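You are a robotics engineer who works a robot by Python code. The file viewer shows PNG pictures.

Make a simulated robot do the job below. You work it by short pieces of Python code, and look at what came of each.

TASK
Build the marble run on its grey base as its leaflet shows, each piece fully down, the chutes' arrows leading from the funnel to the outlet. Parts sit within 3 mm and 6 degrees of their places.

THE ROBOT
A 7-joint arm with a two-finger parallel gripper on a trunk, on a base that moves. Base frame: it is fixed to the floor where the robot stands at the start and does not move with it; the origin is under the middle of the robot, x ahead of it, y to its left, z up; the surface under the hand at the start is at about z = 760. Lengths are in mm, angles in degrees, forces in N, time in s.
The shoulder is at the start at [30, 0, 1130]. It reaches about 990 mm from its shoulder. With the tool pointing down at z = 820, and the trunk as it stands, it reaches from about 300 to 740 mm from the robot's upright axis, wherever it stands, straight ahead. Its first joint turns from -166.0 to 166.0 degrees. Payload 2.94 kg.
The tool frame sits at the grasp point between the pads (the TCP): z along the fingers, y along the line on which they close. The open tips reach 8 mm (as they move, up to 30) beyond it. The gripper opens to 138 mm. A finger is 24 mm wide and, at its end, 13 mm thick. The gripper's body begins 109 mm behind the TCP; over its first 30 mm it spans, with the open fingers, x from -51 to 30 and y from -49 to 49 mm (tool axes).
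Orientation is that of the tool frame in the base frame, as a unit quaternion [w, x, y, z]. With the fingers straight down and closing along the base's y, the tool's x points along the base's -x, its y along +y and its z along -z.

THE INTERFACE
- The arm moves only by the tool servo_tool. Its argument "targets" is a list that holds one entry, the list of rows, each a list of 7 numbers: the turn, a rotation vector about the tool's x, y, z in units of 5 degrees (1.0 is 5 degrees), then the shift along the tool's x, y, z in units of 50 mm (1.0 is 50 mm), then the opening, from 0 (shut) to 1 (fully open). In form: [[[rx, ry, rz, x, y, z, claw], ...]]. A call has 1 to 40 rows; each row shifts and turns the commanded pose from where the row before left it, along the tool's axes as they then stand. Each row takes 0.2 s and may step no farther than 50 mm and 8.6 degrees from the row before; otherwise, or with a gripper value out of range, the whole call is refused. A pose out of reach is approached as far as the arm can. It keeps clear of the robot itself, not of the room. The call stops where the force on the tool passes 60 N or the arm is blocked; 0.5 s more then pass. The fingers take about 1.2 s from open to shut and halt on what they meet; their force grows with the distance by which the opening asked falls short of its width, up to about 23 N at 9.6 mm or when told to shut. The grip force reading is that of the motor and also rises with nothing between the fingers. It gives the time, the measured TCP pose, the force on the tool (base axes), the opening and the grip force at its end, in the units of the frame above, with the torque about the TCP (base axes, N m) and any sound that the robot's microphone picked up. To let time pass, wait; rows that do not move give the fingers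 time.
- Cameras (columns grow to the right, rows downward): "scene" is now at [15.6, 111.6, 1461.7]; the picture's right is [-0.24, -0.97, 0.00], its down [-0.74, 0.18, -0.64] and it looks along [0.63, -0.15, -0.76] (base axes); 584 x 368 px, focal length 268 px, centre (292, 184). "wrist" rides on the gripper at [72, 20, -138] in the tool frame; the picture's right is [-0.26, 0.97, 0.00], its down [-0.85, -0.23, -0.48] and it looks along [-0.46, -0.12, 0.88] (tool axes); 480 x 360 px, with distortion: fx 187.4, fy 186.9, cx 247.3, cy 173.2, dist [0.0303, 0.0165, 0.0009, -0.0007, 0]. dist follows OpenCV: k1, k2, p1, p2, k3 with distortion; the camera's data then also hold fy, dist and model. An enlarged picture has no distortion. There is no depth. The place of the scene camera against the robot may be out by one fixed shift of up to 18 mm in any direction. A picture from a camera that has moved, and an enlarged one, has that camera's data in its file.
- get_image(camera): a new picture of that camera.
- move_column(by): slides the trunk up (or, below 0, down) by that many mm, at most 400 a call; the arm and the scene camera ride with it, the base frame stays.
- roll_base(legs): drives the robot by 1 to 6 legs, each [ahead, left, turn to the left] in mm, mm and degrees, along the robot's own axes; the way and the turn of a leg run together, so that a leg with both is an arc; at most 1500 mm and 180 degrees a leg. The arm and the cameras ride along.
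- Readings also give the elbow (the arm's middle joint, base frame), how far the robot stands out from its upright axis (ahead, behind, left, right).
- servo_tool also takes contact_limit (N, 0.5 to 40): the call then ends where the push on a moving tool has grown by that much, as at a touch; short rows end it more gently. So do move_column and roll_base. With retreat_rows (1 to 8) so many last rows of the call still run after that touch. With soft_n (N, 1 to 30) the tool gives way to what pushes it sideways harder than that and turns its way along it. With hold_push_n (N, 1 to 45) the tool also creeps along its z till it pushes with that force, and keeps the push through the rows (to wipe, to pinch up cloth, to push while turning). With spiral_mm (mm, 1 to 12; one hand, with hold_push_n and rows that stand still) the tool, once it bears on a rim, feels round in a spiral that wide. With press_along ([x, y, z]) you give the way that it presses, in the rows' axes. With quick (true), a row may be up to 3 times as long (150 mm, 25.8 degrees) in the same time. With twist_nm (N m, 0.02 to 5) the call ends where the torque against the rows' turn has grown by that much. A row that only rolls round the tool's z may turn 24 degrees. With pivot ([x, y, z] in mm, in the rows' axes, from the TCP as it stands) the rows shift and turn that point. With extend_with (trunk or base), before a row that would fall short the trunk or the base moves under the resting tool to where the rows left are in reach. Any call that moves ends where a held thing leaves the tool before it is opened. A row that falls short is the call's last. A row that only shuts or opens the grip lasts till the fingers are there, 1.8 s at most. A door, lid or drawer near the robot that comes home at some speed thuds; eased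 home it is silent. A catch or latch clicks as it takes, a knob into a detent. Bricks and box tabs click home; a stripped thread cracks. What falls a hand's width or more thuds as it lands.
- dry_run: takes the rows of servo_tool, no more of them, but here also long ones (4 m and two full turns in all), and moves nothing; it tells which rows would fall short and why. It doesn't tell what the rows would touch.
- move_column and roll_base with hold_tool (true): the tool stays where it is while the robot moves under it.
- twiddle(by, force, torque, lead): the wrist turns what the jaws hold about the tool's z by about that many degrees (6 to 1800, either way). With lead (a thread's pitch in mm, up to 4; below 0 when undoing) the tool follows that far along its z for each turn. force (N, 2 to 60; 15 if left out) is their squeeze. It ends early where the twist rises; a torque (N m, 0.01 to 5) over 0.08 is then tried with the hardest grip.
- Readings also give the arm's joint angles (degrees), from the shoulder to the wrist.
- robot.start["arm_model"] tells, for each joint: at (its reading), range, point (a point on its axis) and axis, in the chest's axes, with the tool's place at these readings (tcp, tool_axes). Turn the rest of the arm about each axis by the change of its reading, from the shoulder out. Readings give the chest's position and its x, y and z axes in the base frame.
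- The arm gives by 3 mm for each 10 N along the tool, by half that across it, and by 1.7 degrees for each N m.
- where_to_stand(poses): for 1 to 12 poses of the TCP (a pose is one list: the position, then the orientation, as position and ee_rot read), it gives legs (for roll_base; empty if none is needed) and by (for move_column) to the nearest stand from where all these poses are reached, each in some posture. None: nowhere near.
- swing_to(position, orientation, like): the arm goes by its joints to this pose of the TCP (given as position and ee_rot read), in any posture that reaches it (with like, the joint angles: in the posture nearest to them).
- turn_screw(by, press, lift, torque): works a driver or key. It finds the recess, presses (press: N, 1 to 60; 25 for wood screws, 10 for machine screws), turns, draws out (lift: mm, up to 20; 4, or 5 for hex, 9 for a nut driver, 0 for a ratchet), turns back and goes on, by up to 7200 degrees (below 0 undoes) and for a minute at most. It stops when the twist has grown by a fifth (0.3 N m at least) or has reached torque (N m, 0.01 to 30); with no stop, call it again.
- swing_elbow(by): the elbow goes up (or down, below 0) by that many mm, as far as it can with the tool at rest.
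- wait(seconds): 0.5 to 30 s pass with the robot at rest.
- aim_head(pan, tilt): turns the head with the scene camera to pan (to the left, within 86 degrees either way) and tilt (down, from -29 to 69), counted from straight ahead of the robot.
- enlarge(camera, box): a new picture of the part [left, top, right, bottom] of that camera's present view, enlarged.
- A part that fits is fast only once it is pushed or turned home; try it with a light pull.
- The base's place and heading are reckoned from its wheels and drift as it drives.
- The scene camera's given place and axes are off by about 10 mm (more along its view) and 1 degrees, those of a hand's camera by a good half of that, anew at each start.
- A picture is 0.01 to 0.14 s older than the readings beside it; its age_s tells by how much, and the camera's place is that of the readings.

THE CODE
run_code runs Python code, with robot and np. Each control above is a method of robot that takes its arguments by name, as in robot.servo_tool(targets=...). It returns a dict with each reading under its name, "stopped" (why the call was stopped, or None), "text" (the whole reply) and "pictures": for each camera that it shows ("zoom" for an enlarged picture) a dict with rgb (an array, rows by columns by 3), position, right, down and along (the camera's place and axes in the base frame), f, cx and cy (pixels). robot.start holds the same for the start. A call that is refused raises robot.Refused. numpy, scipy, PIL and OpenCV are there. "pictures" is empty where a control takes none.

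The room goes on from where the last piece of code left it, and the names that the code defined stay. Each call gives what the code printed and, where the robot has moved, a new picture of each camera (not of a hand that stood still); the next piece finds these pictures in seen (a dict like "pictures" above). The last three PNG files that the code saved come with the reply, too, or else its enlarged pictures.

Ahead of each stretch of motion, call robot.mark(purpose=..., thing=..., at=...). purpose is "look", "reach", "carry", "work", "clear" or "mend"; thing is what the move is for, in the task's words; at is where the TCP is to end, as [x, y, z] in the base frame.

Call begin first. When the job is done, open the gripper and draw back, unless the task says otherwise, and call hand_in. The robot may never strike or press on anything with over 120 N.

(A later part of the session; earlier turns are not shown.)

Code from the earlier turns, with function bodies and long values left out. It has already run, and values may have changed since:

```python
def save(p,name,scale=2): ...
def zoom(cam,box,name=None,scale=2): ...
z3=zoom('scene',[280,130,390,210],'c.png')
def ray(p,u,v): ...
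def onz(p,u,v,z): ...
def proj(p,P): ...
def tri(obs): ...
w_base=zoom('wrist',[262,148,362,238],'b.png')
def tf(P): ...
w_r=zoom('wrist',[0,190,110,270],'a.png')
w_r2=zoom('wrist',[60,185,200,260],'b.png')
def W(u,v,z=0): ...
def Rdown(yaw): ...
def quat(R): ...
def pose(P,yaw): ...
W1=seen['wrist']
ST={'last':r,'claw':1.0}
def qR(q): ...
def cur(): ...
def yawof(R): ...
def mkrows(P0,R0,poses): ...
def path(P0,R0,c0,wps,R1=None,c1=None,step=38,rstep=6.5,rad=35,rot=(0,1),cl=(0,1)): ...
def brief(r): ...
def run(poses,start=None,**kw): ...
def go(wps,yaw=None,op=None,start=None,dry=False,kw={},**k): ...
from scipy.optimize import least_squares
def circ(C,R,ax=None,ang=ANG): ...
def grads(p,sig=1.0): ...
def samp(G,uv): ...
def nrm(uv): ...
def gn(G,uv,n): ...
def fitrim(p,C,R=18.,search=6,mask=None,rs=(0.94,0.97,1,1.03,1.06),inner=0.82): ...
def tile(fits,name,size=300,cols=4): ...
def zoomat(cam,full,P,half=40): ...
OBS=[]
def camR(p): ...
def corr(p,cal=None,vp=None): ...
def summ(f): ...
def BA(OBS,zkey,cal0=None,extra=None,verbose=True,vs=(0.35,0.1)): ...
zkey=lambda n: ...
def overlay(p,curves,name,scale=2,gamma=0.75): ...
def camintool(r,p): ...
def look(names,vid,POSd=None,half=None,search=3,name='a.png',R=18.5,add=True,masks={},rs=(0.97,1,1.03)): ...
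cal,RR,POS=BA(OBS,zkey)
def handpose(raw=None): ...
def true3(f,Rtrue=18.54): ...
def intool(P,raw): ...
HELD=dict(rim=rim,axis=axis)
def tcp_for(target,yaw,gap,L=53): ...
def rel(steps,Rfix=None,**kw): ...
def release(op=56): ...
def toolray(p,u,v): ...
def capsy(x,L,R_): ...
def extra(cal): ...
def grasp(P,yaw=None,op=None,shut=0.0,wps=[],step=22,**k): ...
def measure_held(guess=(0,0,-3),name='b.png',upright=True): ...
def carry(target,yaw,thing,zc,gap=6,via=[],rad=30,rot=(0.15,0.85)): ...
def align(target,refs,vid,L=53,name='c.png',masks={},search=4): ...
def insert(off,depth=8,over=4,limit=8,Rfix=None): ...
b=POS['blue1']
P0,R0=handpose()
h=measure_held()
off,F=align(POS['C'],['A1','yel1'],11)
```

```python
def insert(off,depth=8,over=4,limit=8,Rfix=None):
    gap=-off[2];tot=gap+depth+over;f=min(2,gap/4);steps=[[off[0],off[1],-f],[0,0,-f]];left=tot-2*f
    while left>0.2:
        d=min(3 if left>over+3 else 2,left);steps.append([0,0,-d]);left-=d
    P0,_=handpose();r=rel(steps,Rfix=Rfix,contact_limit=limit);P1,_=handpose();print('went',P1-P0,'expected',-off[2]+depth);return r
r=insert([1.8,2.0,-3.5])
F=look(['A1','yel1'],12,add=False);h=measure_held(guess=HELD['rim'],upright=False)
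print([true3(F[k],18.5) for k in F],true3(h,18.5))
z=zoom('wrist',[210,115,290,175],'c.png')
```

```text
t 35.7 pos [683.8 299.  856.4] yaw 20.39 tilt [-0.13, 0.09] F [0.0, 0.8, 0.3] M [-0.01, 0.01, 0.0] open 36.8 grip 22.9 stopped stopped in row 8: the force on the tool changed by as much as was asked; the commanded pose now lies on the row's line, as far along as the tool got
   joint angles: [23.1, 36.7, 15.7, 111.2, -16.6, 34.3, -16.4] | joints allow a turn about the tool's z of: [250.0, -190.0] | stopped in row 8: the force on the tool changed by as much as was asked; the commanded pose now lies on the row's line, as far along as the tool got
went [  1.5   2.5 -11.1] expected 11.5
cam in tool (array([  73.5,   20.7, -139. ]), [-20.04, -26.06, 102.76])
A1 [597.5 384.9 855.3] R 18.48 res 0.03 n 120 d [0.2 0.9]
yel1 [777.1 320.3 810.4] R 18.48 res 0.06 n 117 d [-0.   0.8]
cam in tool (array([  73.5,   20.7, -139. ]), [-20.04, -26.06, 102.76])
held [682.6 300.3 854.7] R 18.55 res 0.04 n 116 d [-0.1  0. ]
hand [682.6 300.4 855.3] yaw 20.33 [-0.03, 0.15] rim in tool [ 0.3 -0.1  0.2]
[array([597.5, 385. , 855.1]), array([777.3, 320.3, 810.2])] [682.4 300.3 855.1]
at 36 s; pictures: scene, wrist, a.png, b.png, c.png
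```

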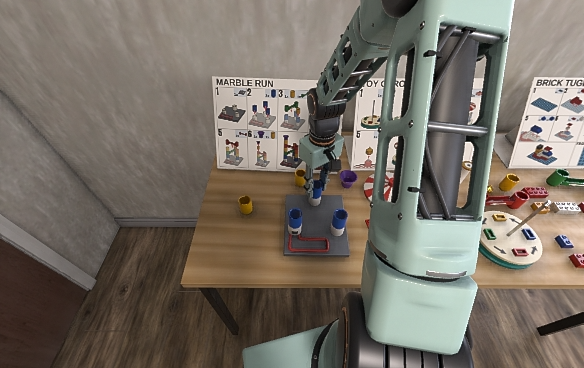

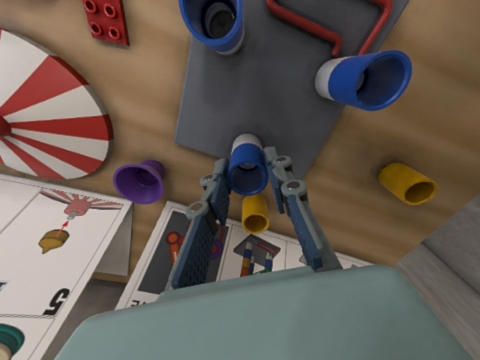

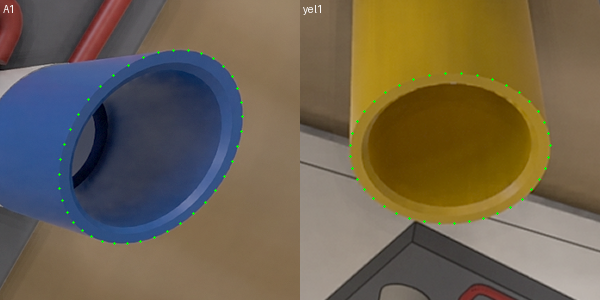

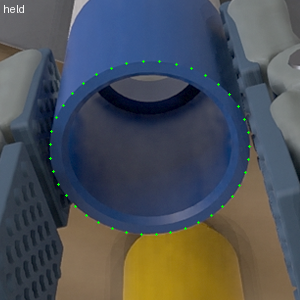

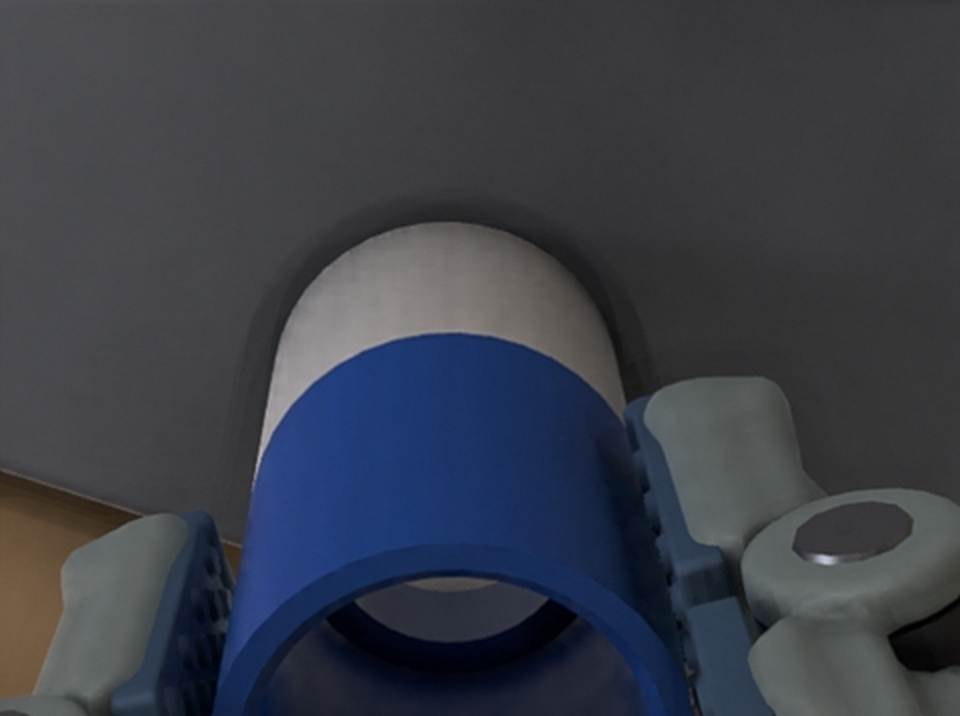

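```python
P0,R0=handpose()
robot.mark(purpose='clear',thing='third blue tube',at=[float(P0[0]),float(P0[1]),905])
release(56)
b=POS['yel2']
robot.mark(purpose='reach',thing='yellow tube',at=list(map(float,b-[0,0,3])))
P0,R0=handpose()
r=grasp(b-[0,0,3],yaw=20,op=58,wps=[[P0[0],P0[1],914],[b[0],b[1],892]],step=34,rad=28,rot=(0.2,0.75))
h=measure_held()
```

```text
t 36.7 pos [683.7 299.  856.4] yaw 20.39 tilt [-0.13, 0.09] F [0.1, -0.2, 0.4] M [0.01, -0.05, 0.03] open 56.1 grip 0.1 stopped None
   mean force: [-0.32, 0.12, -0.06] | joint angles: [23.1, 36.7, 15.7, 111.2, -16.6, 34.3, -16.4] | joints allow a turn about the tool's z of: [250.0, -190.0]
t 40.3 pos [710.3 508.  807.3] yaw 19.81 tilt [-0.32, -0.17] F [0.1, -0.1, 0.9] M [0.02, 0.01, 0.02] open 36.2 grip 22.6 stopped None
   mean force: [0.25, -0.04, -0.16] | joint angles: [-4.4, 46.6, 13.5, 102.2, -17.9, 33.7, 9.6] | joints allow a turn about the tool's z of: [220.0, -220.0]
cam in tool (array([  72.1,   18.6, -139.3]), [-20.02, -25.94, 102.74])
held [710.6 507.8 809.3] R 18.60 res 0.04 n 117 d [-0.3 -0.2]
hand [710.9 508.1 806.3] yaw 19.79 [-0.31, -0.08] rim in tool [ 0.9 -0.  -3.8]
at 40 s; pictures: scene, wrist, b.png
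```

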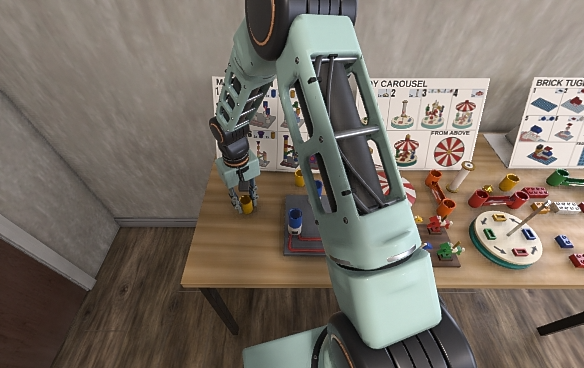

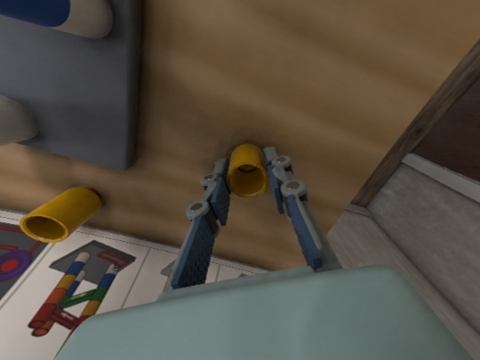

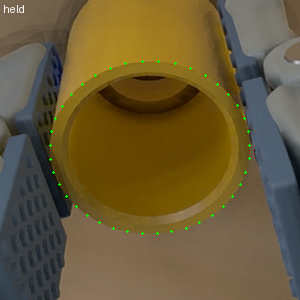

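```python
POS['C1']=POS['C']+[0,0,45]
r=carry(POS['B1'],20,'yellow tube',932,gap=7,rad=20)
off,F=align(POS['B1'],['A1','C1'],13)
```

```text
t 43.4 pos [568.  264.4 914.6] yaw 20.17 tilt [0.0, 0.0] F [1.3, 0.5, -0.8] M [-0.01, 0.03, 0.0] open 36.2 grip 23.2 stopped None
   joint angles: [33.0, 17.5, 15.4, 130.9, -8.4, 32.5, -31.1] | joints allow a turn about the tool's z of: [270.0, -190.0]
cam in tool (array([  73. ,   19.7, -138.8]), [-20.02, -26.05, 102.58])
A1 [598.3 383.2 855.3] R 18.40 res 0.04 n 120 d [ 1.  -0.8]
C1 [682.9 298.8 855.3] R 18.44 res 0.06 n 120 d [ 0.2 -0.9]
ref offsets [[ 1.6 -0.2 -1.1]
 [ 0.9 -0.8 -0.7]]
cam in tool (array([  73. ,   19.7, -138.8]), [-20.02, -26.05, 102.58])
held [566.8 264.8 917. ] R 18.53 res 0.06 n 117 d [-0. -0.]
hand [567.7 265.1 913.2] yaw 20.27 [0.11, 0.01] rim in tool [ 1.  0. -4.]
offset [ 1.3  2.5 -9.8] tube tilt [0.41, 0.09]
at 43 s; pictures: scene, wrist, a.png, b.png, c.png
```

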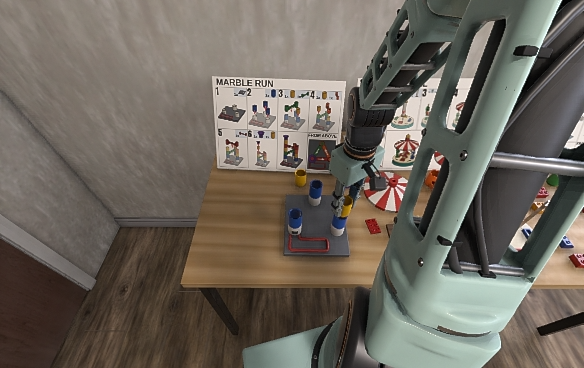

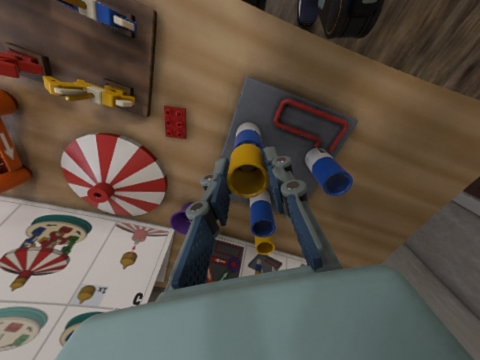

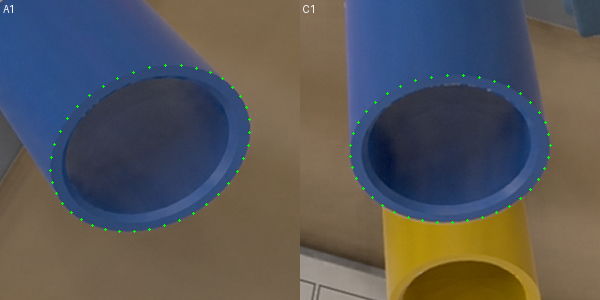

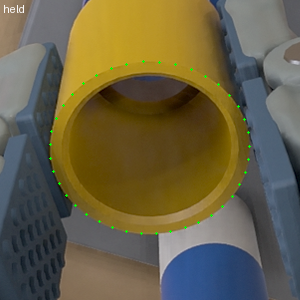

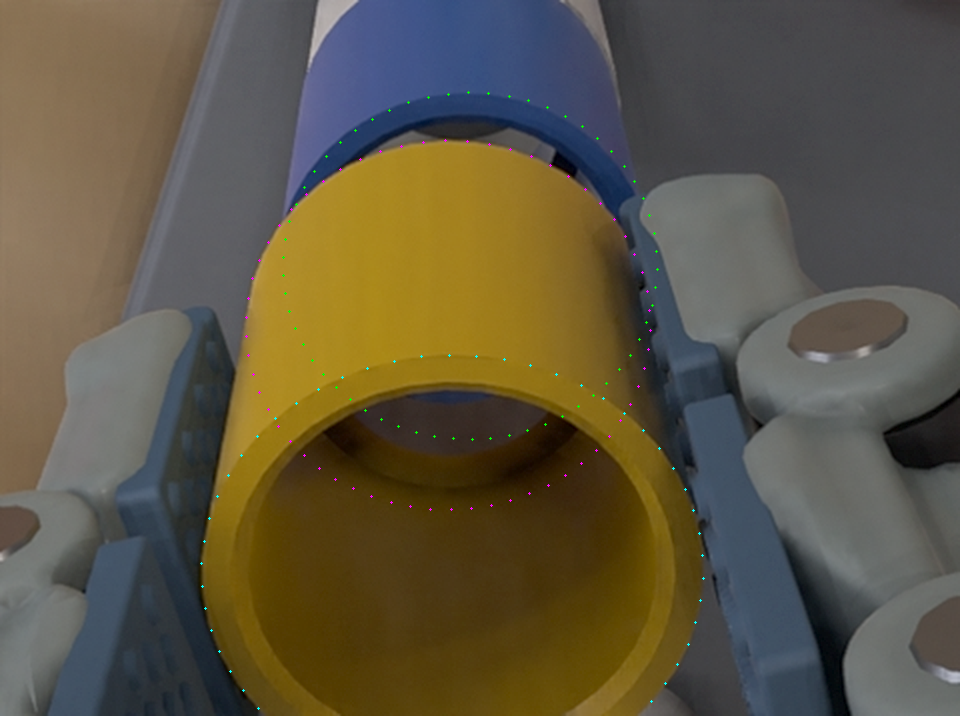

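```python
r=insert([0.7,2.4,-9.6])
F=look(['A1','C1'],14,add=False);h=measure_held(guess=HELD['rim'],upright=False)
print([true3(F[k],18.5) for k in F],true3(h,18.5))
z=zoom('wrist',[210,105,290,165],'c.png')
```

```text
t 45.7 pos [567.8 268.5 897.7] yaw 20.17 tilt [0.0, 0.0] F [0.5, 0.1, -0.1] M [-0.05, 0.01, -0.04] open 35.8 grip 23.5 stopped stopped in row 9: the force on the tool changed by as much as was asked; the commanded pose now lies on the row's line, as far along as the tool got
   joint angles: [31.5, 20.0, 14.4, 131.4, -9.9, 29.5, -29.2] | joints allow a turn about the tool's z of: [270.0, -190.0] | stopped in row 9: the force on the tool changed by as much as was asked; the commanded pose now lies on the row's line, as far along as the tool got
went [  1.8   4.  -17. ] expected 17.6
cam in tool (array([  71.3,   18.7, -138.7]), [-20.1, -26.04, 102.62])
A1 [599.6 384.3 855.3] R 18.49 res 0.03 n 120 d [2.3 0.3]
C1 [684.2 299.6 855.3] R 18.47 res 0.05 n 120 d [ 1.5 -0.2]
cam in tool (array([  71.3,   18.7, -138.7]), [-20.1, -26.04, 102.62])
held [568.7 268.8 900.3] R 18.47 res 0.04 n 117 d [0.3 0. ]
hand [569.4 269.1 896.3] yaw 20.24 [0.13, 0.08] rim in tool [ 0.6 -0.1 -3.8]
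[array([599.7, 384.4, 855.2]), array([684.6, 299.6, 855. ])] [568.8 268.8 900.1]
at 46 s; pictures: scene, wrist, a.png, b.png, c.png
```

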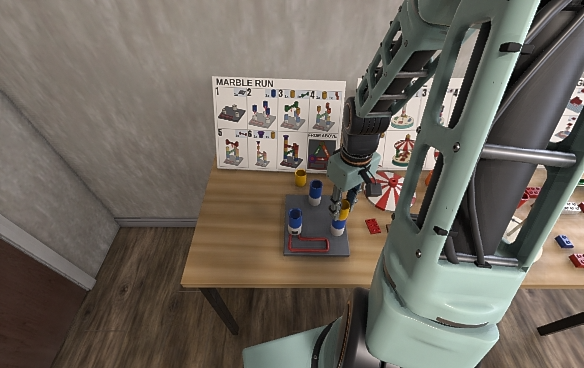

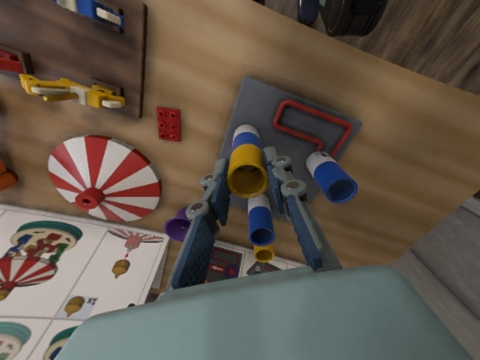

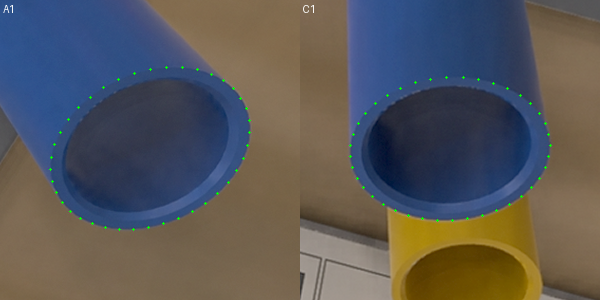

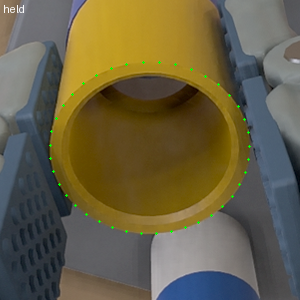

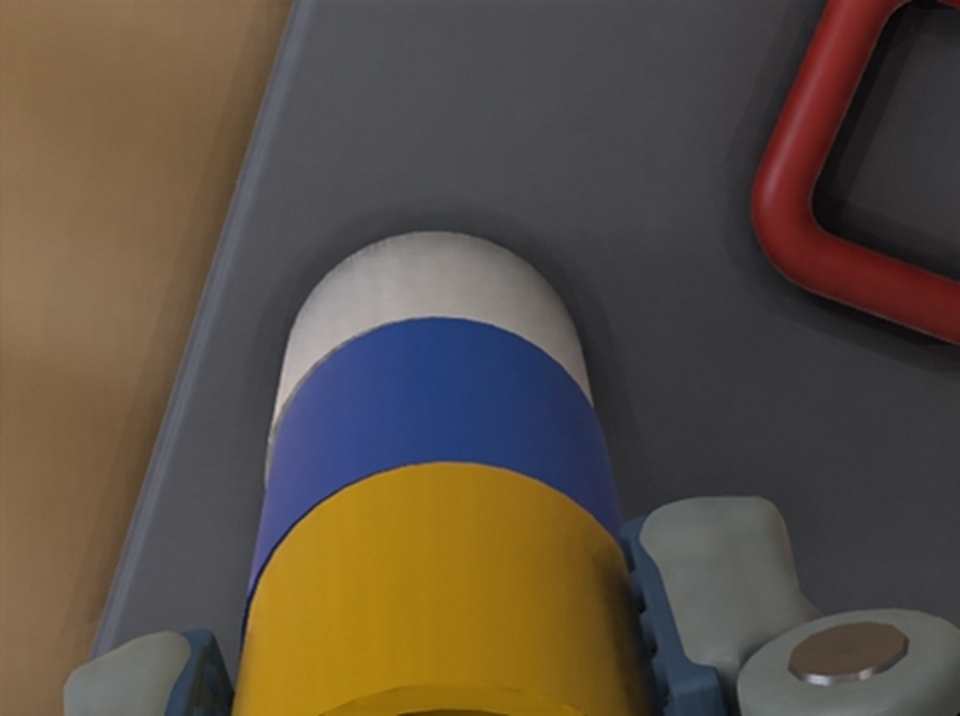

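```python
E={}
for k,(p,u,v) in {'gOut':(w_r,254,470),'rIn':(w_r,668,252),'yel3':(w_r,722,413),'rOut':(w_r2,437,318),'oOut':(w_r2,748,460),'A(old)':(w_base,588,280),'C(old)':(w_base,373,520)}.items():
    E[k]=onz(corr(p),u/2,v/2,810.4);print(k,E[k],tf(E[k]))
print('A',POS['A'],tf(POS['A']),'C',POS['C'],tf(POS['C']),'B',tf(POS['B']),'yel1',tf(POS['yel1']))
for k,(u,v) in {'oOut':(317,182),'oIn':(320,415),'rOut':(634,342)}.items(): print('scene',k,onz(z3,u/2,v/2,810.4))
print('rod top',tri([(z3,838/2,345/2),(corr(w_r),412/2,229/2)]),'rod foot',onz(z3,744/2,672/2,785),onz(corr(w_r2),295/2,28/2,785))
f=onz(corr(w_r2),295/2,28/2,785);o,d=ray(corr(w_r),412/2,229/2);t=((f-o)[:2]@d[:2])/(d[:2]@d[:2]);print('rod top by wrist',o+t*d)
f=onz(z3,488/2,318/2,762);o,d=ray(z3,519/2,101/2);t=((f-o)[:2]@d[:2])/(d[:2]@d[:2]);print('spool',f,o+t*d)
full=corr(robot.get_image(camera='wrist')['pictures']['wrist'])
zz=zoom('wrist',[0,0,240,240],'a.png')
```

```text
gOut [ 577.  -517.9  810.4] [ 684.5 -364.2  810.4]
rIn [ 529.8 -312.5  810.4] [ 589.3 -176.   810.4]
yel3 [ 597.  -341.7  810.4] [ 661.7 -188.3  810.4]
rOut [ 562.7 -196.   810.4] [593.3 -55.  810.4]
oOut [ 671.7 -108.9  810.4] [678.2  55.6 810.4]
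A(old) [600.8 381.8 810.4] [491.5 514.9 810.4]
C(old) [686.6 296.4 810.4] [595.3 452.7 810.4]
A [597.3 384.  810.3] [487.6 516.2 810.3] C [682.7 299.8 810.3] [590.7 455.  810.3] B [486.2 396.2 810.3] yel1 [677.7 496.8 810.4]
scene oOut [ 691.4 -105.4  810.4]
scene oIn [574.1 -73.6 810.4]
scene rOut [ 581.3 -194.7  810.4]
rod top (array([ 432.1, -177.4,  958.2]), [np.float64(4.85775259559091), np.float64(4.85775259559097)]) rod foot [ 448.8 -188.6  785. ] [ 435.2 -194.   785. ]
rod top by wrist [ 435.  -194.1  942.3]
spool [ 649.5 -165.9  762. ] [ 649.2 -166.6  874.1]
at 46 s; pictures: a.png
```

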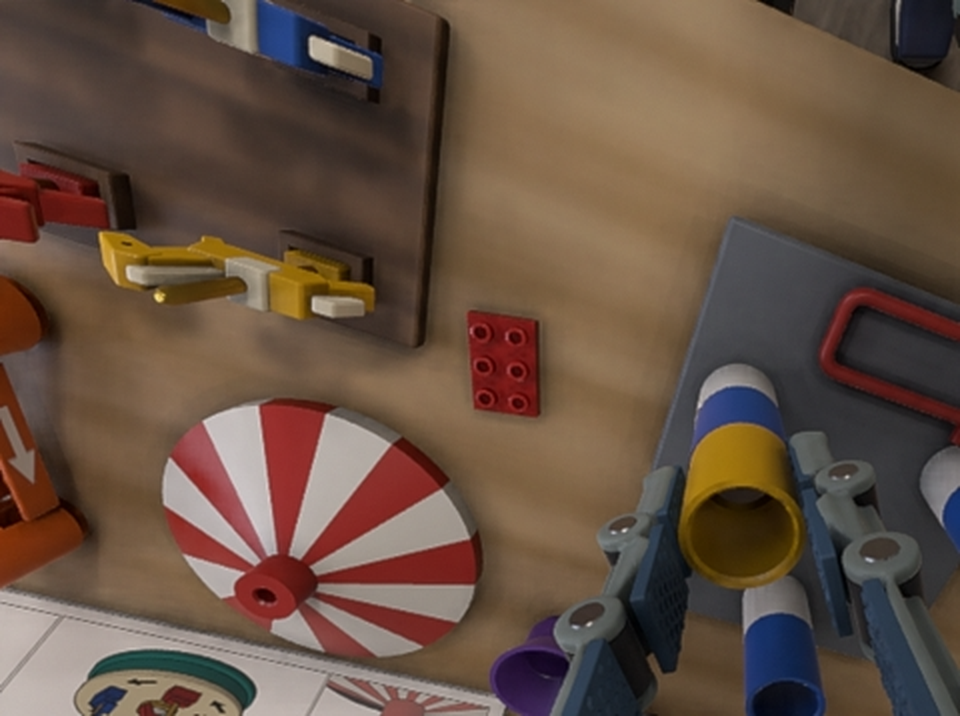

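```python
P0,R0=handpose()
robot.mark(purpose='clear',thing='yellow tube',at=[float(P0[0]),float(P0[1]),1050])
release(56)
P0,R0=handpose()
r=go([[P0[0],P0[1],950],[P0[0]+25,P0[1]-25,1050]],yaw=-14,op=56,start=(P0,R0),rot=(0.3,1))
F=look(['A1','C1'],15,add=False)
POS['B2']=POS['B']+[0,0,90]
F=look(['B2','A1','C1'],15,add=False);print({k:true3(F[k],18.5)-POS[k] for k in F})
print('table corner',tf(onz(corr(W1),283,77,758)),tf(onz(corr(W1),0,74,758)))
```

```text
t 46.4 pos [568.7 269.3 896.7] yaw 20.17 tilt [0.0, 0.0] F [0.1, -0.3, 0.8] M [0.01, 0.02, 0.0] open 56.3 grip 0.1 stopped None
   mean force: [0.33, 0.04, 0.21] | joint angles: [31.4, 20.0, 14.4, 131.4, -9.9, 29.5, -29.0] | joints allow a turn about the tool's z of: [270.0, -190.0]
t 48.8 pos [ 594.1  244.2 1049.8] yaw -14.36 tilt [0.1, -0.13] F [0.2, 0.4, -0.1] M [-0.03, 0.0, 0.0] open 56.3 grip 0.1 stopped None
   joint angles: [31.8, 6.1, 11.7, 117.2, -1.6, 56.6, -4.5] | joints allow a turn about the tool's z of: [180.0, -170.0]
cam in tool (array([  73.7,   18.5, -138.5]), [-19.92, -25.99, 102.72])
A1 [598.1 384.2 855.3] R 18.40 res 0.03 n 119 d [0.8 0.2]
C1 [682.1 300.  855.3] R 18.22 res 0.06 n 74 d [-0.6  0.3]
cam in tool (array([  73.7,   18.5, -138.5]), [-19.92, -25.99, 102.72])
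B2 [567.3 269.1 900.3] R 18.41 res 0.03 n 119 d [0.1 1.3]
A1 [598.1 384.2 855.3] R 18.40 res 0.04 n 119 d [0.8 0.2]
C1 [682.1 299.9 855.3] R 18.32 res 0.05 n 78 d [-0.6  0.2]
{'B2': array([ 0.4,  1.2, -1.4]), 'A1': array([ 1.3,  0.7, -1.9]), 'C1': array([ 1. ,  0.3, -3.4])}
table corner [336.5 807.7 758. ] [338.7 204.4 758. ]
at 49 s; pictures: scene, wrist, a.png
```

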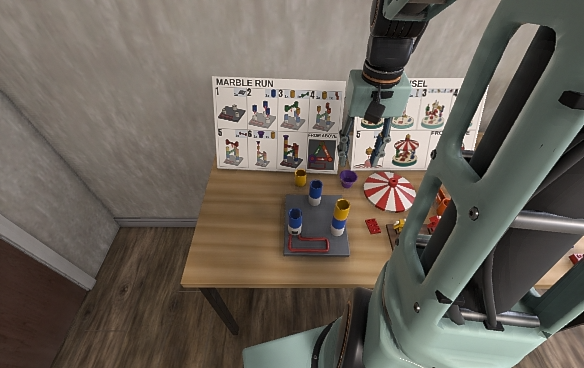

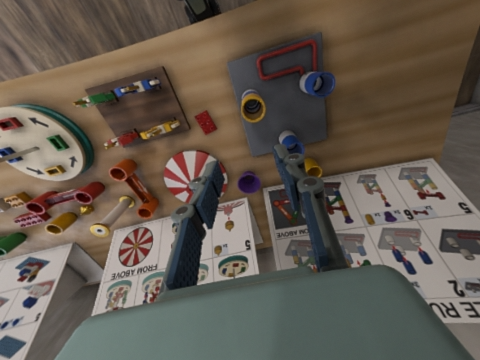

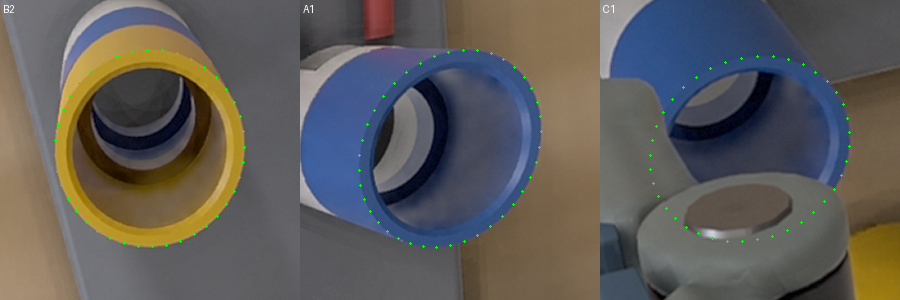

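```python
W15=ST['full']
zo=corr(zoom('wrist',[90,145,190,225],'a.png'))
zf=corr(zoom('wrist',[215,155,295,215],'b.png'))
robot.mark(purpose='reach',thing='green chute',at=[462,-290,1050])
r=robot.roll_base(legs=[[-136,-533,0]]);ST['last']=r;print(r['text'])
```

```text
time_s: 54.0
position: [469.2, -281.2, 1050.0]
ee_rot: [0.002, 0.111, 0.994, -0.001]
wrist_force: [-1.2, -0.7, 0.2]
moment: [0.02, -0.01, 0.0]
opening: 56.3
grip_force: 0.1
joint angles: [31.8, 6.1, 11.7, 117.2, -1.6, 56.6, -4.6]
elbow: [170.6, -188.9, 1483.7]
trunk travel left (down, up): [-350.0, 104.0]
robot x, y, heading: [71.2, -157.1, 2.1]
stands out: [442.0, 283.0, 283.0, 283.0]
chest position: [74.1, -157.0, 1130.1]
chest axes: [[0.9994, 0.0333, 0.0001], [-0.0333, 0.9994, -0.0001], [-0.0001, 0.0001, 1.0]]
head pan, tilt: [-13.8, 49.9]
at 54 s; pictures: scene, wrist, a.png, b.png
```

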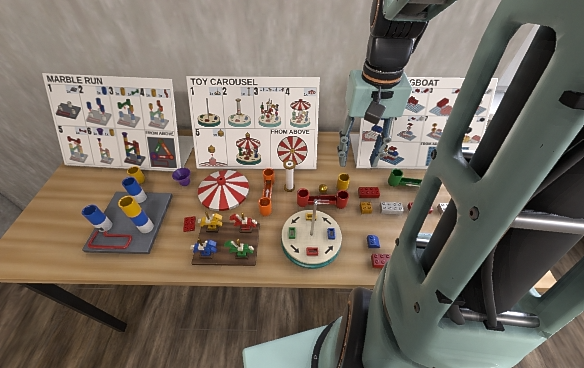

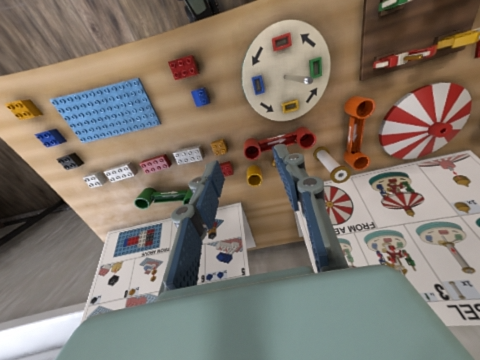

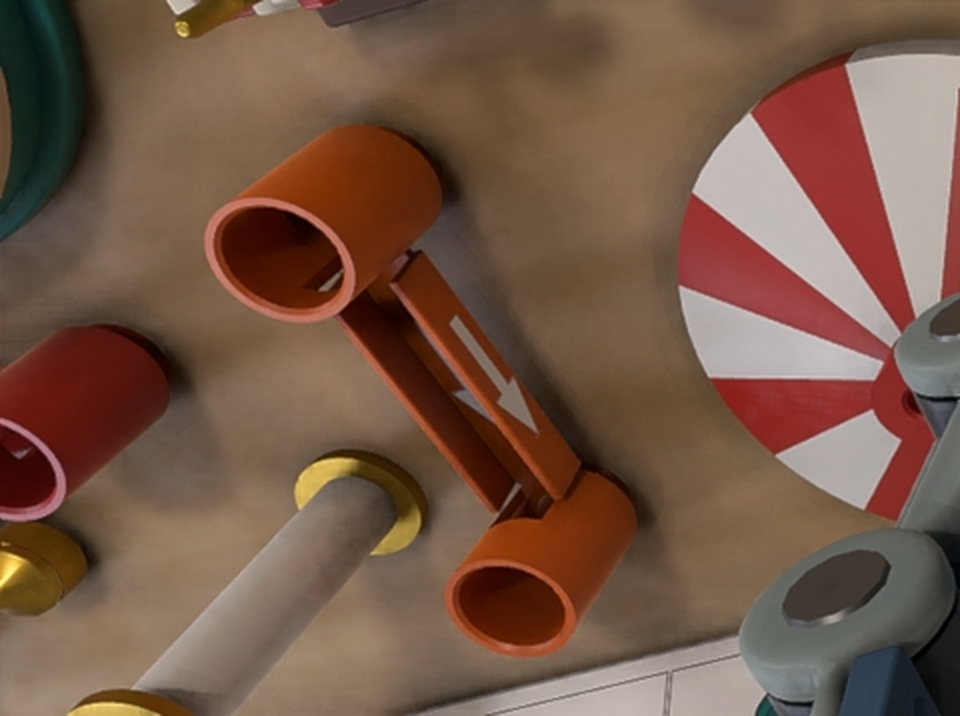

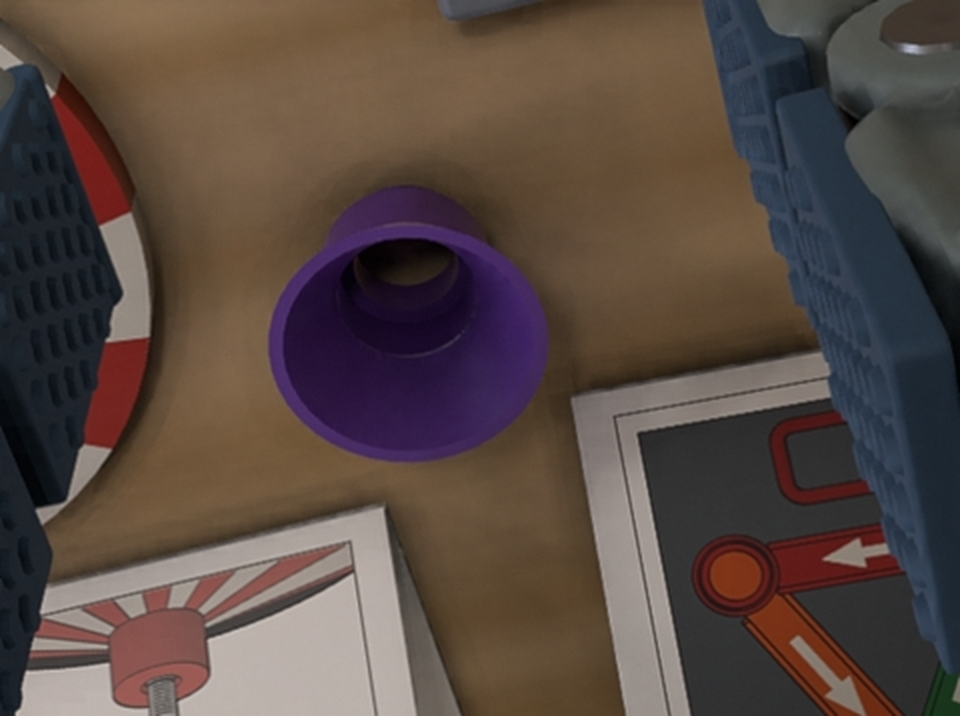

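```python
W16=corr(seen['wrist']);S16=seen['scene']
zg=corr(zoom('wrist',[125,155,225,230],'a.png'))
zr=corr(zoom('wrist',[230,115,330,190],'b.png'))
sr=zoom('scene',[285,165,365,215],'c.png')
```

```text
at 54 s; pictures: a.png, b.png, c.png
```

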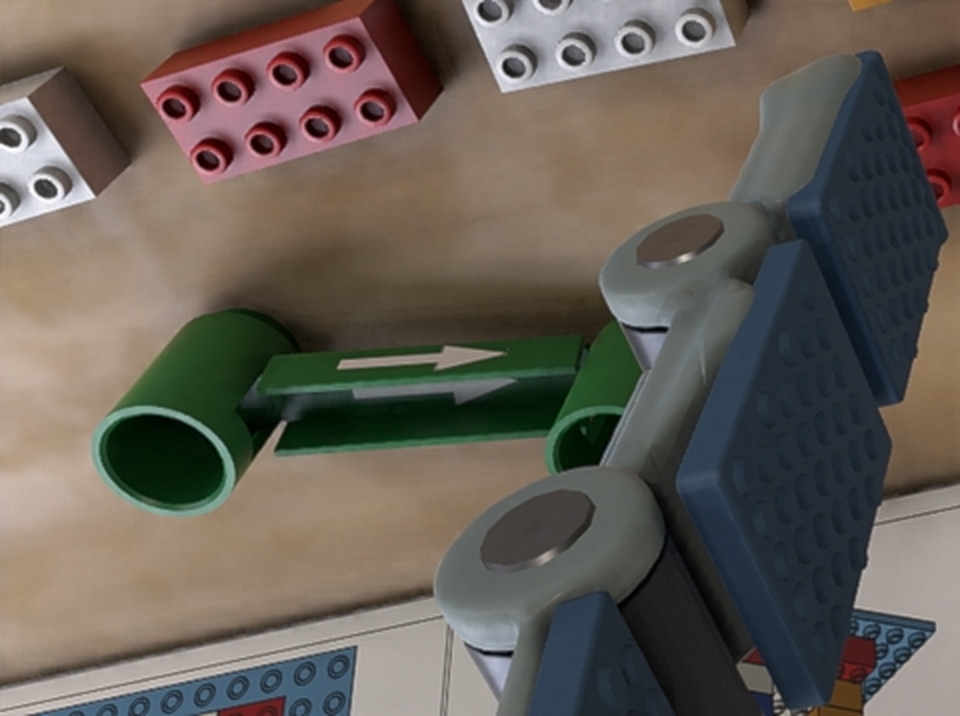

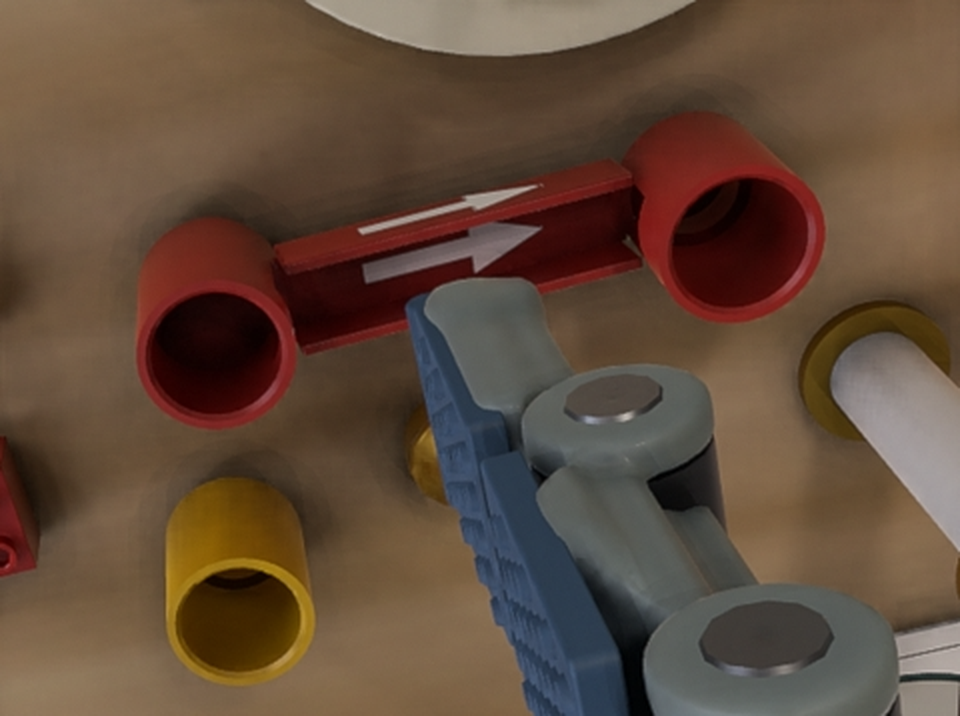

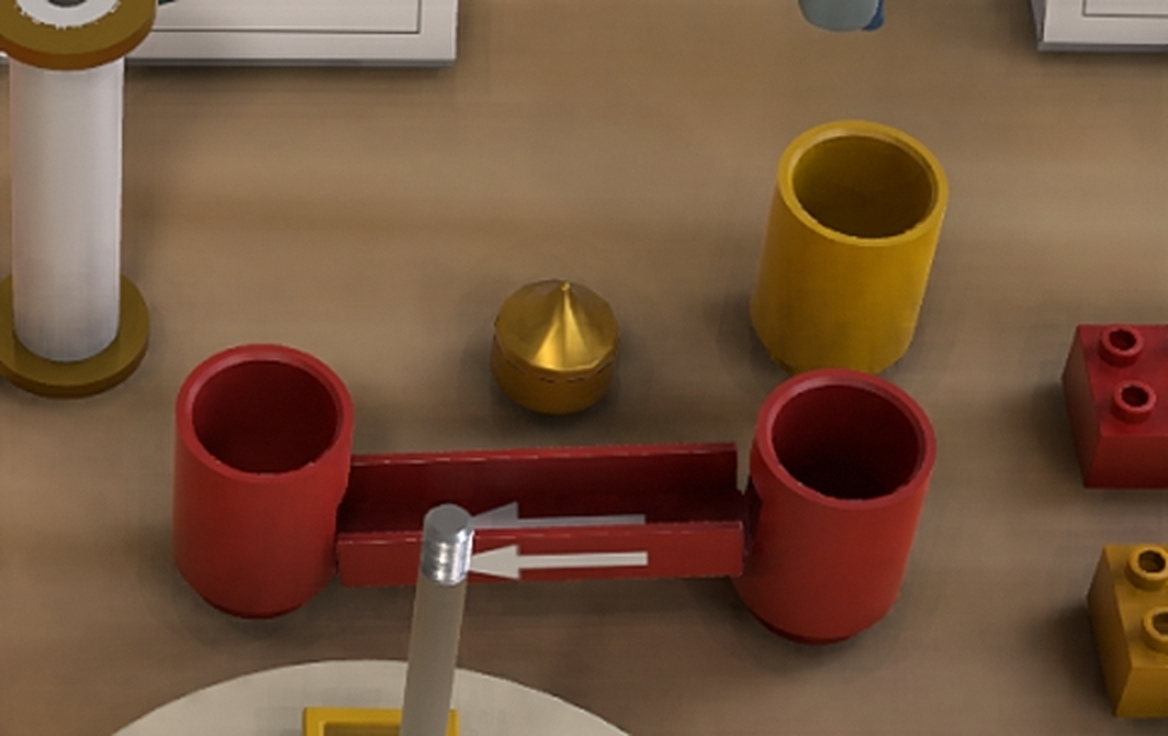

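```python
fits=[]
def ff(k,p,u,v,z=810.4,**kw):
    f=fitrim(p,onz(p,u/2,v/2,z),R=18.5,search=3,rs=(0.97,1,1.03),**kw);fits.append((k,f));print(k,f['C'],'R %.2f res %.2f'%(f['R'],f['res']),true3(f,18.45));return f['C']
oIn=ff('oIn',zo,280,259);oOut=ff('oOut',zo,512,608)
rIn=ff('rIn',zr,217,353);rOut=ff('rOut',zr,742,242);y3=ff('yel3',zr,240,621)
gIn=ff('gIn',zg,164,461)
tile(fits,'a.png',size=200,cols=6)
print(np.linalg.norm(oIn-oOut),np.linalg.norm(rIn-rOut))
def chutecoords(p,a,b,pts,w):
    e=(b-a)/np.linalg.norm(b-a);n=np.array([-e[1],e[0],0])
    for nm,(u,v),s in pts:
        o,d=ray(p,u/2,v/2);X=o+d*((a+n*s*w-o)@n)/(d@n);print('  ',nm,'along %.1f  z %.1f'%((X-a)@e,X[2]-a[2]))
for w in (10,11,12):
    print(w);chutecoords(zo,oIn,oOut,[('top in',(393,286),1),('top out',(558,499),1),('bot in',(419,251),1),('bot out',(581,463),1),('far top in',(337,319),-1),('far top out',(496,514),-1)],w)
for w in (10,11,12):
    print(w);chutecoords(zr,rIn,rOut,[('top in',(288,274),1),('top out',(632,181),1),('bot in',(275,245),1),('bot out',(613,160),1),('far top in',(305,353),-1),('far top out',(641,265),-1)],w)
# green outlet from its visible arc
e=np.array([0.24,0.97,0]);
gO=[onz(zg,u/2,v/2,810.4) for u,v in [(547,450),(555,425),(575,410),(605,406),(553,473)]];print(np.array(gO))
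s=least_squares(lambda x:[np.linalg.norm(g[:2]-x)-18.5 for g in gO],gIn[:2]+120*e[:2]);gOut=np.r_[s.x,810.4];print(gOut,np.linalg.norm(gOut-gIn),np.degrees(np.arctan2(*(gIn-gOut)[1::-1])))
for nm,(u,v),z in [('brick',(207,183),778),('brick',(420,121),778),('brick',(503,92),778),('leaflet',(0,684),758),('leaflet',(430,597),758)]:
    X=onz(zg,u/2,v/2,z);e=(gOut-gIn)/np.linalg.norm(gOut-gIn);n=np.array([-e[1],e[0],0]);print(nm,(X-gIn)@e,(X-gIn)@n)
```

```text
oIn [556.5 -73.3 810.4] R 18.50 res 0.10 [556.4 -72.4 811.4]
oOut [ 672.8 -104.1  810.4] R 17.33 res 0.22 [ 682.9 -129.2  785.6]
rIn [ 537.7 -302.4  810.4] R 18.43 res 0.09 [ 537.9 -302.5  810.1]
rOut [ 569.3 -186.8  810.4] R 18.38 res 0.05 [ 569.9 -186.6  809. ]
yel3 [ 604.2 -329.8  810.4] R 18.39 res 0.09 [ 604.9 -330.   809.2]
gIn [ 531.2 -610.3  810.4] R 17.39 res 0.15 [ 539.7 -632.9  787. ]
120.32433126381028 119.8175398301777
10
   top in along 20.4  z -17.2
   top out along 102.6  z -27.4
   bot in along 18.2  z -33.2
   bot out along 101.6  z -44.5
   far top in along 25.6  z -16.8
   far top out along 102.4  z -26.5
11
   top in along 20.0  z -16.0
   top out along 101.9  z -26.2
   bot in along 17.7  z -32.0
   bot out along 100.9  z -43.2
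   far top in along 26.1  z -17.9
   far top out along 103.0  z -27.7
12
   top in along 19.5  z -14.8
   top out along 101.2  z -24.9
   bot in along 17.3  z -30.7
   bot out along 100.2  z -41.9
   far top in along 26.5  z -19.1
   far top out along 103.7  z -28.9
10
   top in along 19.7  z -15.9
   top out along 103.0  z -28.7
   bot in along 17.9  z -37.8
   bot out along 102.5  z -46.4
   far top in along 19.9  z -14.9
   far top out along 102.5  z -25.6
11
   top in along 19.7  z -13.2
   top out along 102.5  z -25.9
   bot in along 17.9  z -34.9
   bot out along 102.0  z -43.5
   far top in along 19.9  z -17.3
   far top out along 103.0  z -28.0
12
   top in along 19.7  z -10.5
   top out along 101.9  z -23.1
   bot in along 17.9  z -32.1
   bot out along 101.4  z -40.5
   far top in along 19.9  z -19.7
   far top out along 103.5  z -30.5
[[ 576.  -519.3  810.4]
 [ 570.4 -512.4  810.4]
 [ 569.  -504.8  810.4]
 [ 571.6 -497.1  810.4]
 [ 583.  -522.5  810.4]]
[ 559.5 -518.5  810.4] 96.03183495923919 -107.1560432902982
brick 24.797505244754092 62.75549155695036
brick 86.85350059998962 69.49401652349466
brick 110.94020411262309 73.37171062560326
leaflet -136.58550214369646 -107.67295344756069
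leaflet 14.711708214901067 -99.36232611999998
at 54 s; pictures: a.png
```

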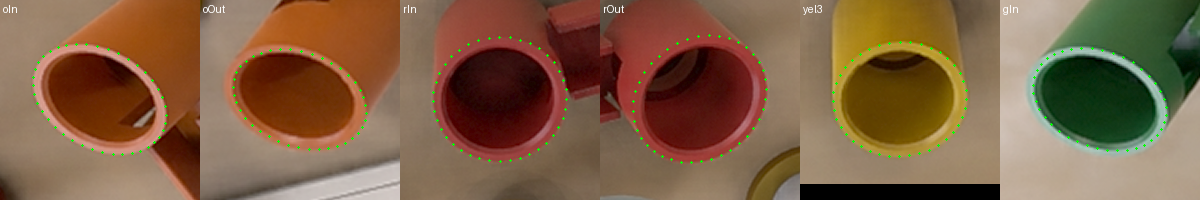

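```python
s=least_squares(lambda x:[np.linalg.norm(g[:2]-x)-18.5 for g in gO],[588,-504]);gOut=np.r_[s.x,810.4];print(gOut,np.linalg.norm(gOut-gIn))
e=(gOut-gIn)/np.linalg.norm(gOut-gIn);n=np.array([-e[1],e[0],0]);gy=np.degrees(np.arctan2(-e[1],-e[0]));print(gy)
for nm,(u,v),z in [('brick',(207,183),778),('brick',(420,121),778),('brick',(503,92),778),('leaflet',(0,684),758),('leaflet',(430,597),758),('leaflet',(900,490),758)]:
    X=onz(zg,u/2,v/2,z);print(nm,(X-gIn)@e,(X-gIn)@n)
gm=(gIn+gOut)/2
go([[gm[0],gm[1],960],[gm[0],gm[1],798]],yaw=gy,op=46,dry=True,rot=(0,0.6))
```

```text
[ 587.8 -505.   810.4] 119.48554109621624
-118.27056715134107
brick 12.234978524164879 66.35867153154362
brick 71.82805087028234 84.93338570442295
brick 94.71547424731861 93.3815599933052
leaflet -113.26748987027806 -131.98310512506035
leaflet 33.5899188155751 -94.66268306223257
leaflet 185.13108051979495 -51.6072929787346
30 every row is in reach
at 54 s; pictures: scene, wrist
```

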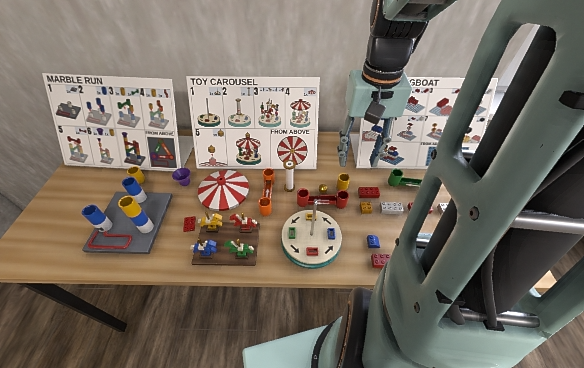

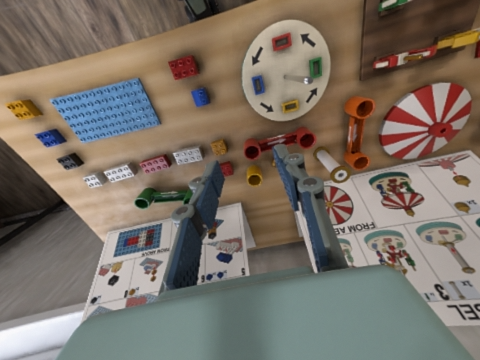

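```python
robot.mark(purpose='reach',thing='green chute',at=[float(gm[0]),float(gm[1]),798])
P0,R0=handpose()
r=go([[gm[0]-12,gm[1]+6,940],[gm[0],gm[1],850]],yaw=gy,op=46,rot=(0,0.85),start=(P0,R0),rad=40,rstep=7)
POS['gIn']=gIn;POS['gOut']=gOut
F=look(['gIn','gOut'],17,add=False,search=6,half=48)
print({k:true3(F[k],18.5) for k in F},handpose()[0],yawof(handpose()[1]))
```

```text
t 58.6 pos [ 559. -560.  851.] yaw -118.25 tilt [0.24, 0.27] F [0.1, -0.2, -0.9] M [0.0, -0.02, 0.01] open 45.9 grip 0.0 stopped None
   joint angles: [36.8, 54.6, -11.5, 74.4, 12.3, 52.2, 69.1] | joints allow a turn about the tool's z of: [120.0, -280.0]
cam in tool (array([  74. ,   20.3, -139. ]), [-20.11, -25.93, 102.77])
gIn [ 534.4 -612.5  810.4] R 18.39 res 0.06 n 117 d [ 3.2 -2.2]
gOut [ 590.8 -506.8  810.4] R 18.37 res 0.03 n 119 d [ 3.  -1.8]
{'gIn': array([ 533.9, -613.1,  809.3]), 'gOut': array([ 590.6, -506.9,  809.1])} [ 561.  -559.8  849.8] -118.29094102995488
at 59 s; pictures: scene, wrist, a.png
```

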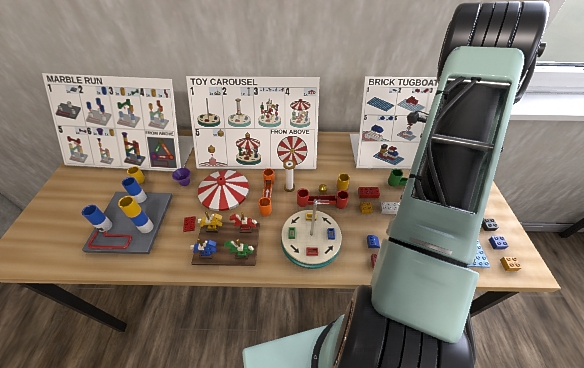

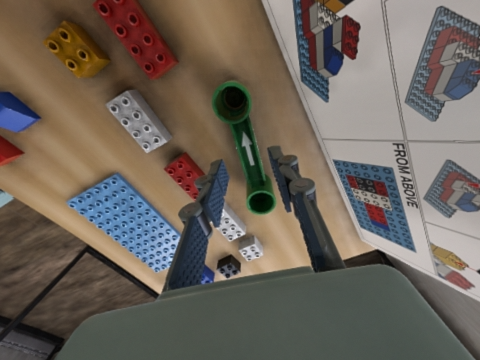

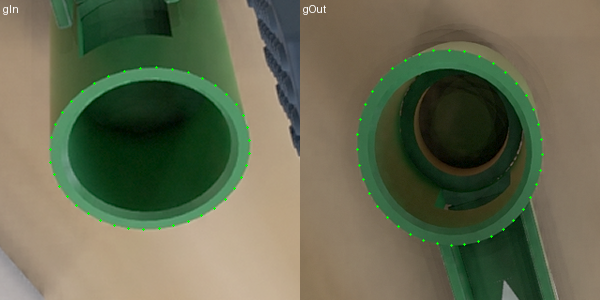

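```python
a,b=true3(F['gIn'],18.5),true3(F['gOut'],18.5);gm=(a+b)/2;gy=np.degrees(np.arctan2(*(a-b)[1::-1]))
r=grasp(gm-[0,0,11.5],yaw=gy)
def measure_chute(guess=None,name='b.png',upright=True,search=4):
    Pt,Rt=handpose()
    if guess is None: guess=(HELD['near'],HELD['far'])
    POS['near']=Pt+Rt@np.array(guess[0],float);POS['far']=Pt+Rt@np.array(guess[1],float)
    H=look(['near','far'],-1,add=False,name=name,search=search,rs=(0.94,0.97,1,1.03,1.06));raw=H['near']['p']['raw']
    HELD['near']=intool(true3(H['near'],18.5),raw);HELD['far']=intool(true3(H['far'],18.5),raw)
    if upright: HELD['axis']=Rt.T@np.array([0,0,-1.])
    print('hand',Pt,'yaw %.2f'%yawof(Rt),np.round(np.degrees(Rt[:2,2]),2).tolist(),'near',HELD['near'],'far',HELD['far'],'len %.2f'%np.linalg.norm(HELD['near']-HELD['far']))
    return H
H=measure_chute(((60,0,-12),(-60,0,-12)))
z=zoom('wrist',[175,95,335,260],'c.png')
```

```text
t 60.7 pos [ 560.7 -560.7  798.9] yaw -118.31 tilt [-0.51, -0.04] F [-0.8, -1.5, -0.4] M [0.01, 0.0, -0.02] open 24.1 grip 23.3 stopped None
   mean force: [0.09, 0.36, 0.0] | joint angles: [36.6, 60.2, -11.4, 72.8, 12.8, 48.4, 69.2] | joints allow a turn about the tool's z of: [120.0, -280.0]
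cam in tool (array([  71.9,   18.4, -139.3]), [-20.16, -25.92, 102.74])
near [ 588.7 -507.8  809.6] R 18.42 res 0.03 n 119 d [0.2 0.8]
far [ 532.6 -613.   810.4] R 18.38 res 0.03 n 119 d [1.  1.3]
hand [ 560.  -561.5  798. ] yaw -118.31 [-0.42, -0.23] near [ 60.7  -0.3 -11.4] far [-59.4   0.1 -11.1] len 120.09
at 61 s; pictures: scene, wrist, b.png, c.png
```

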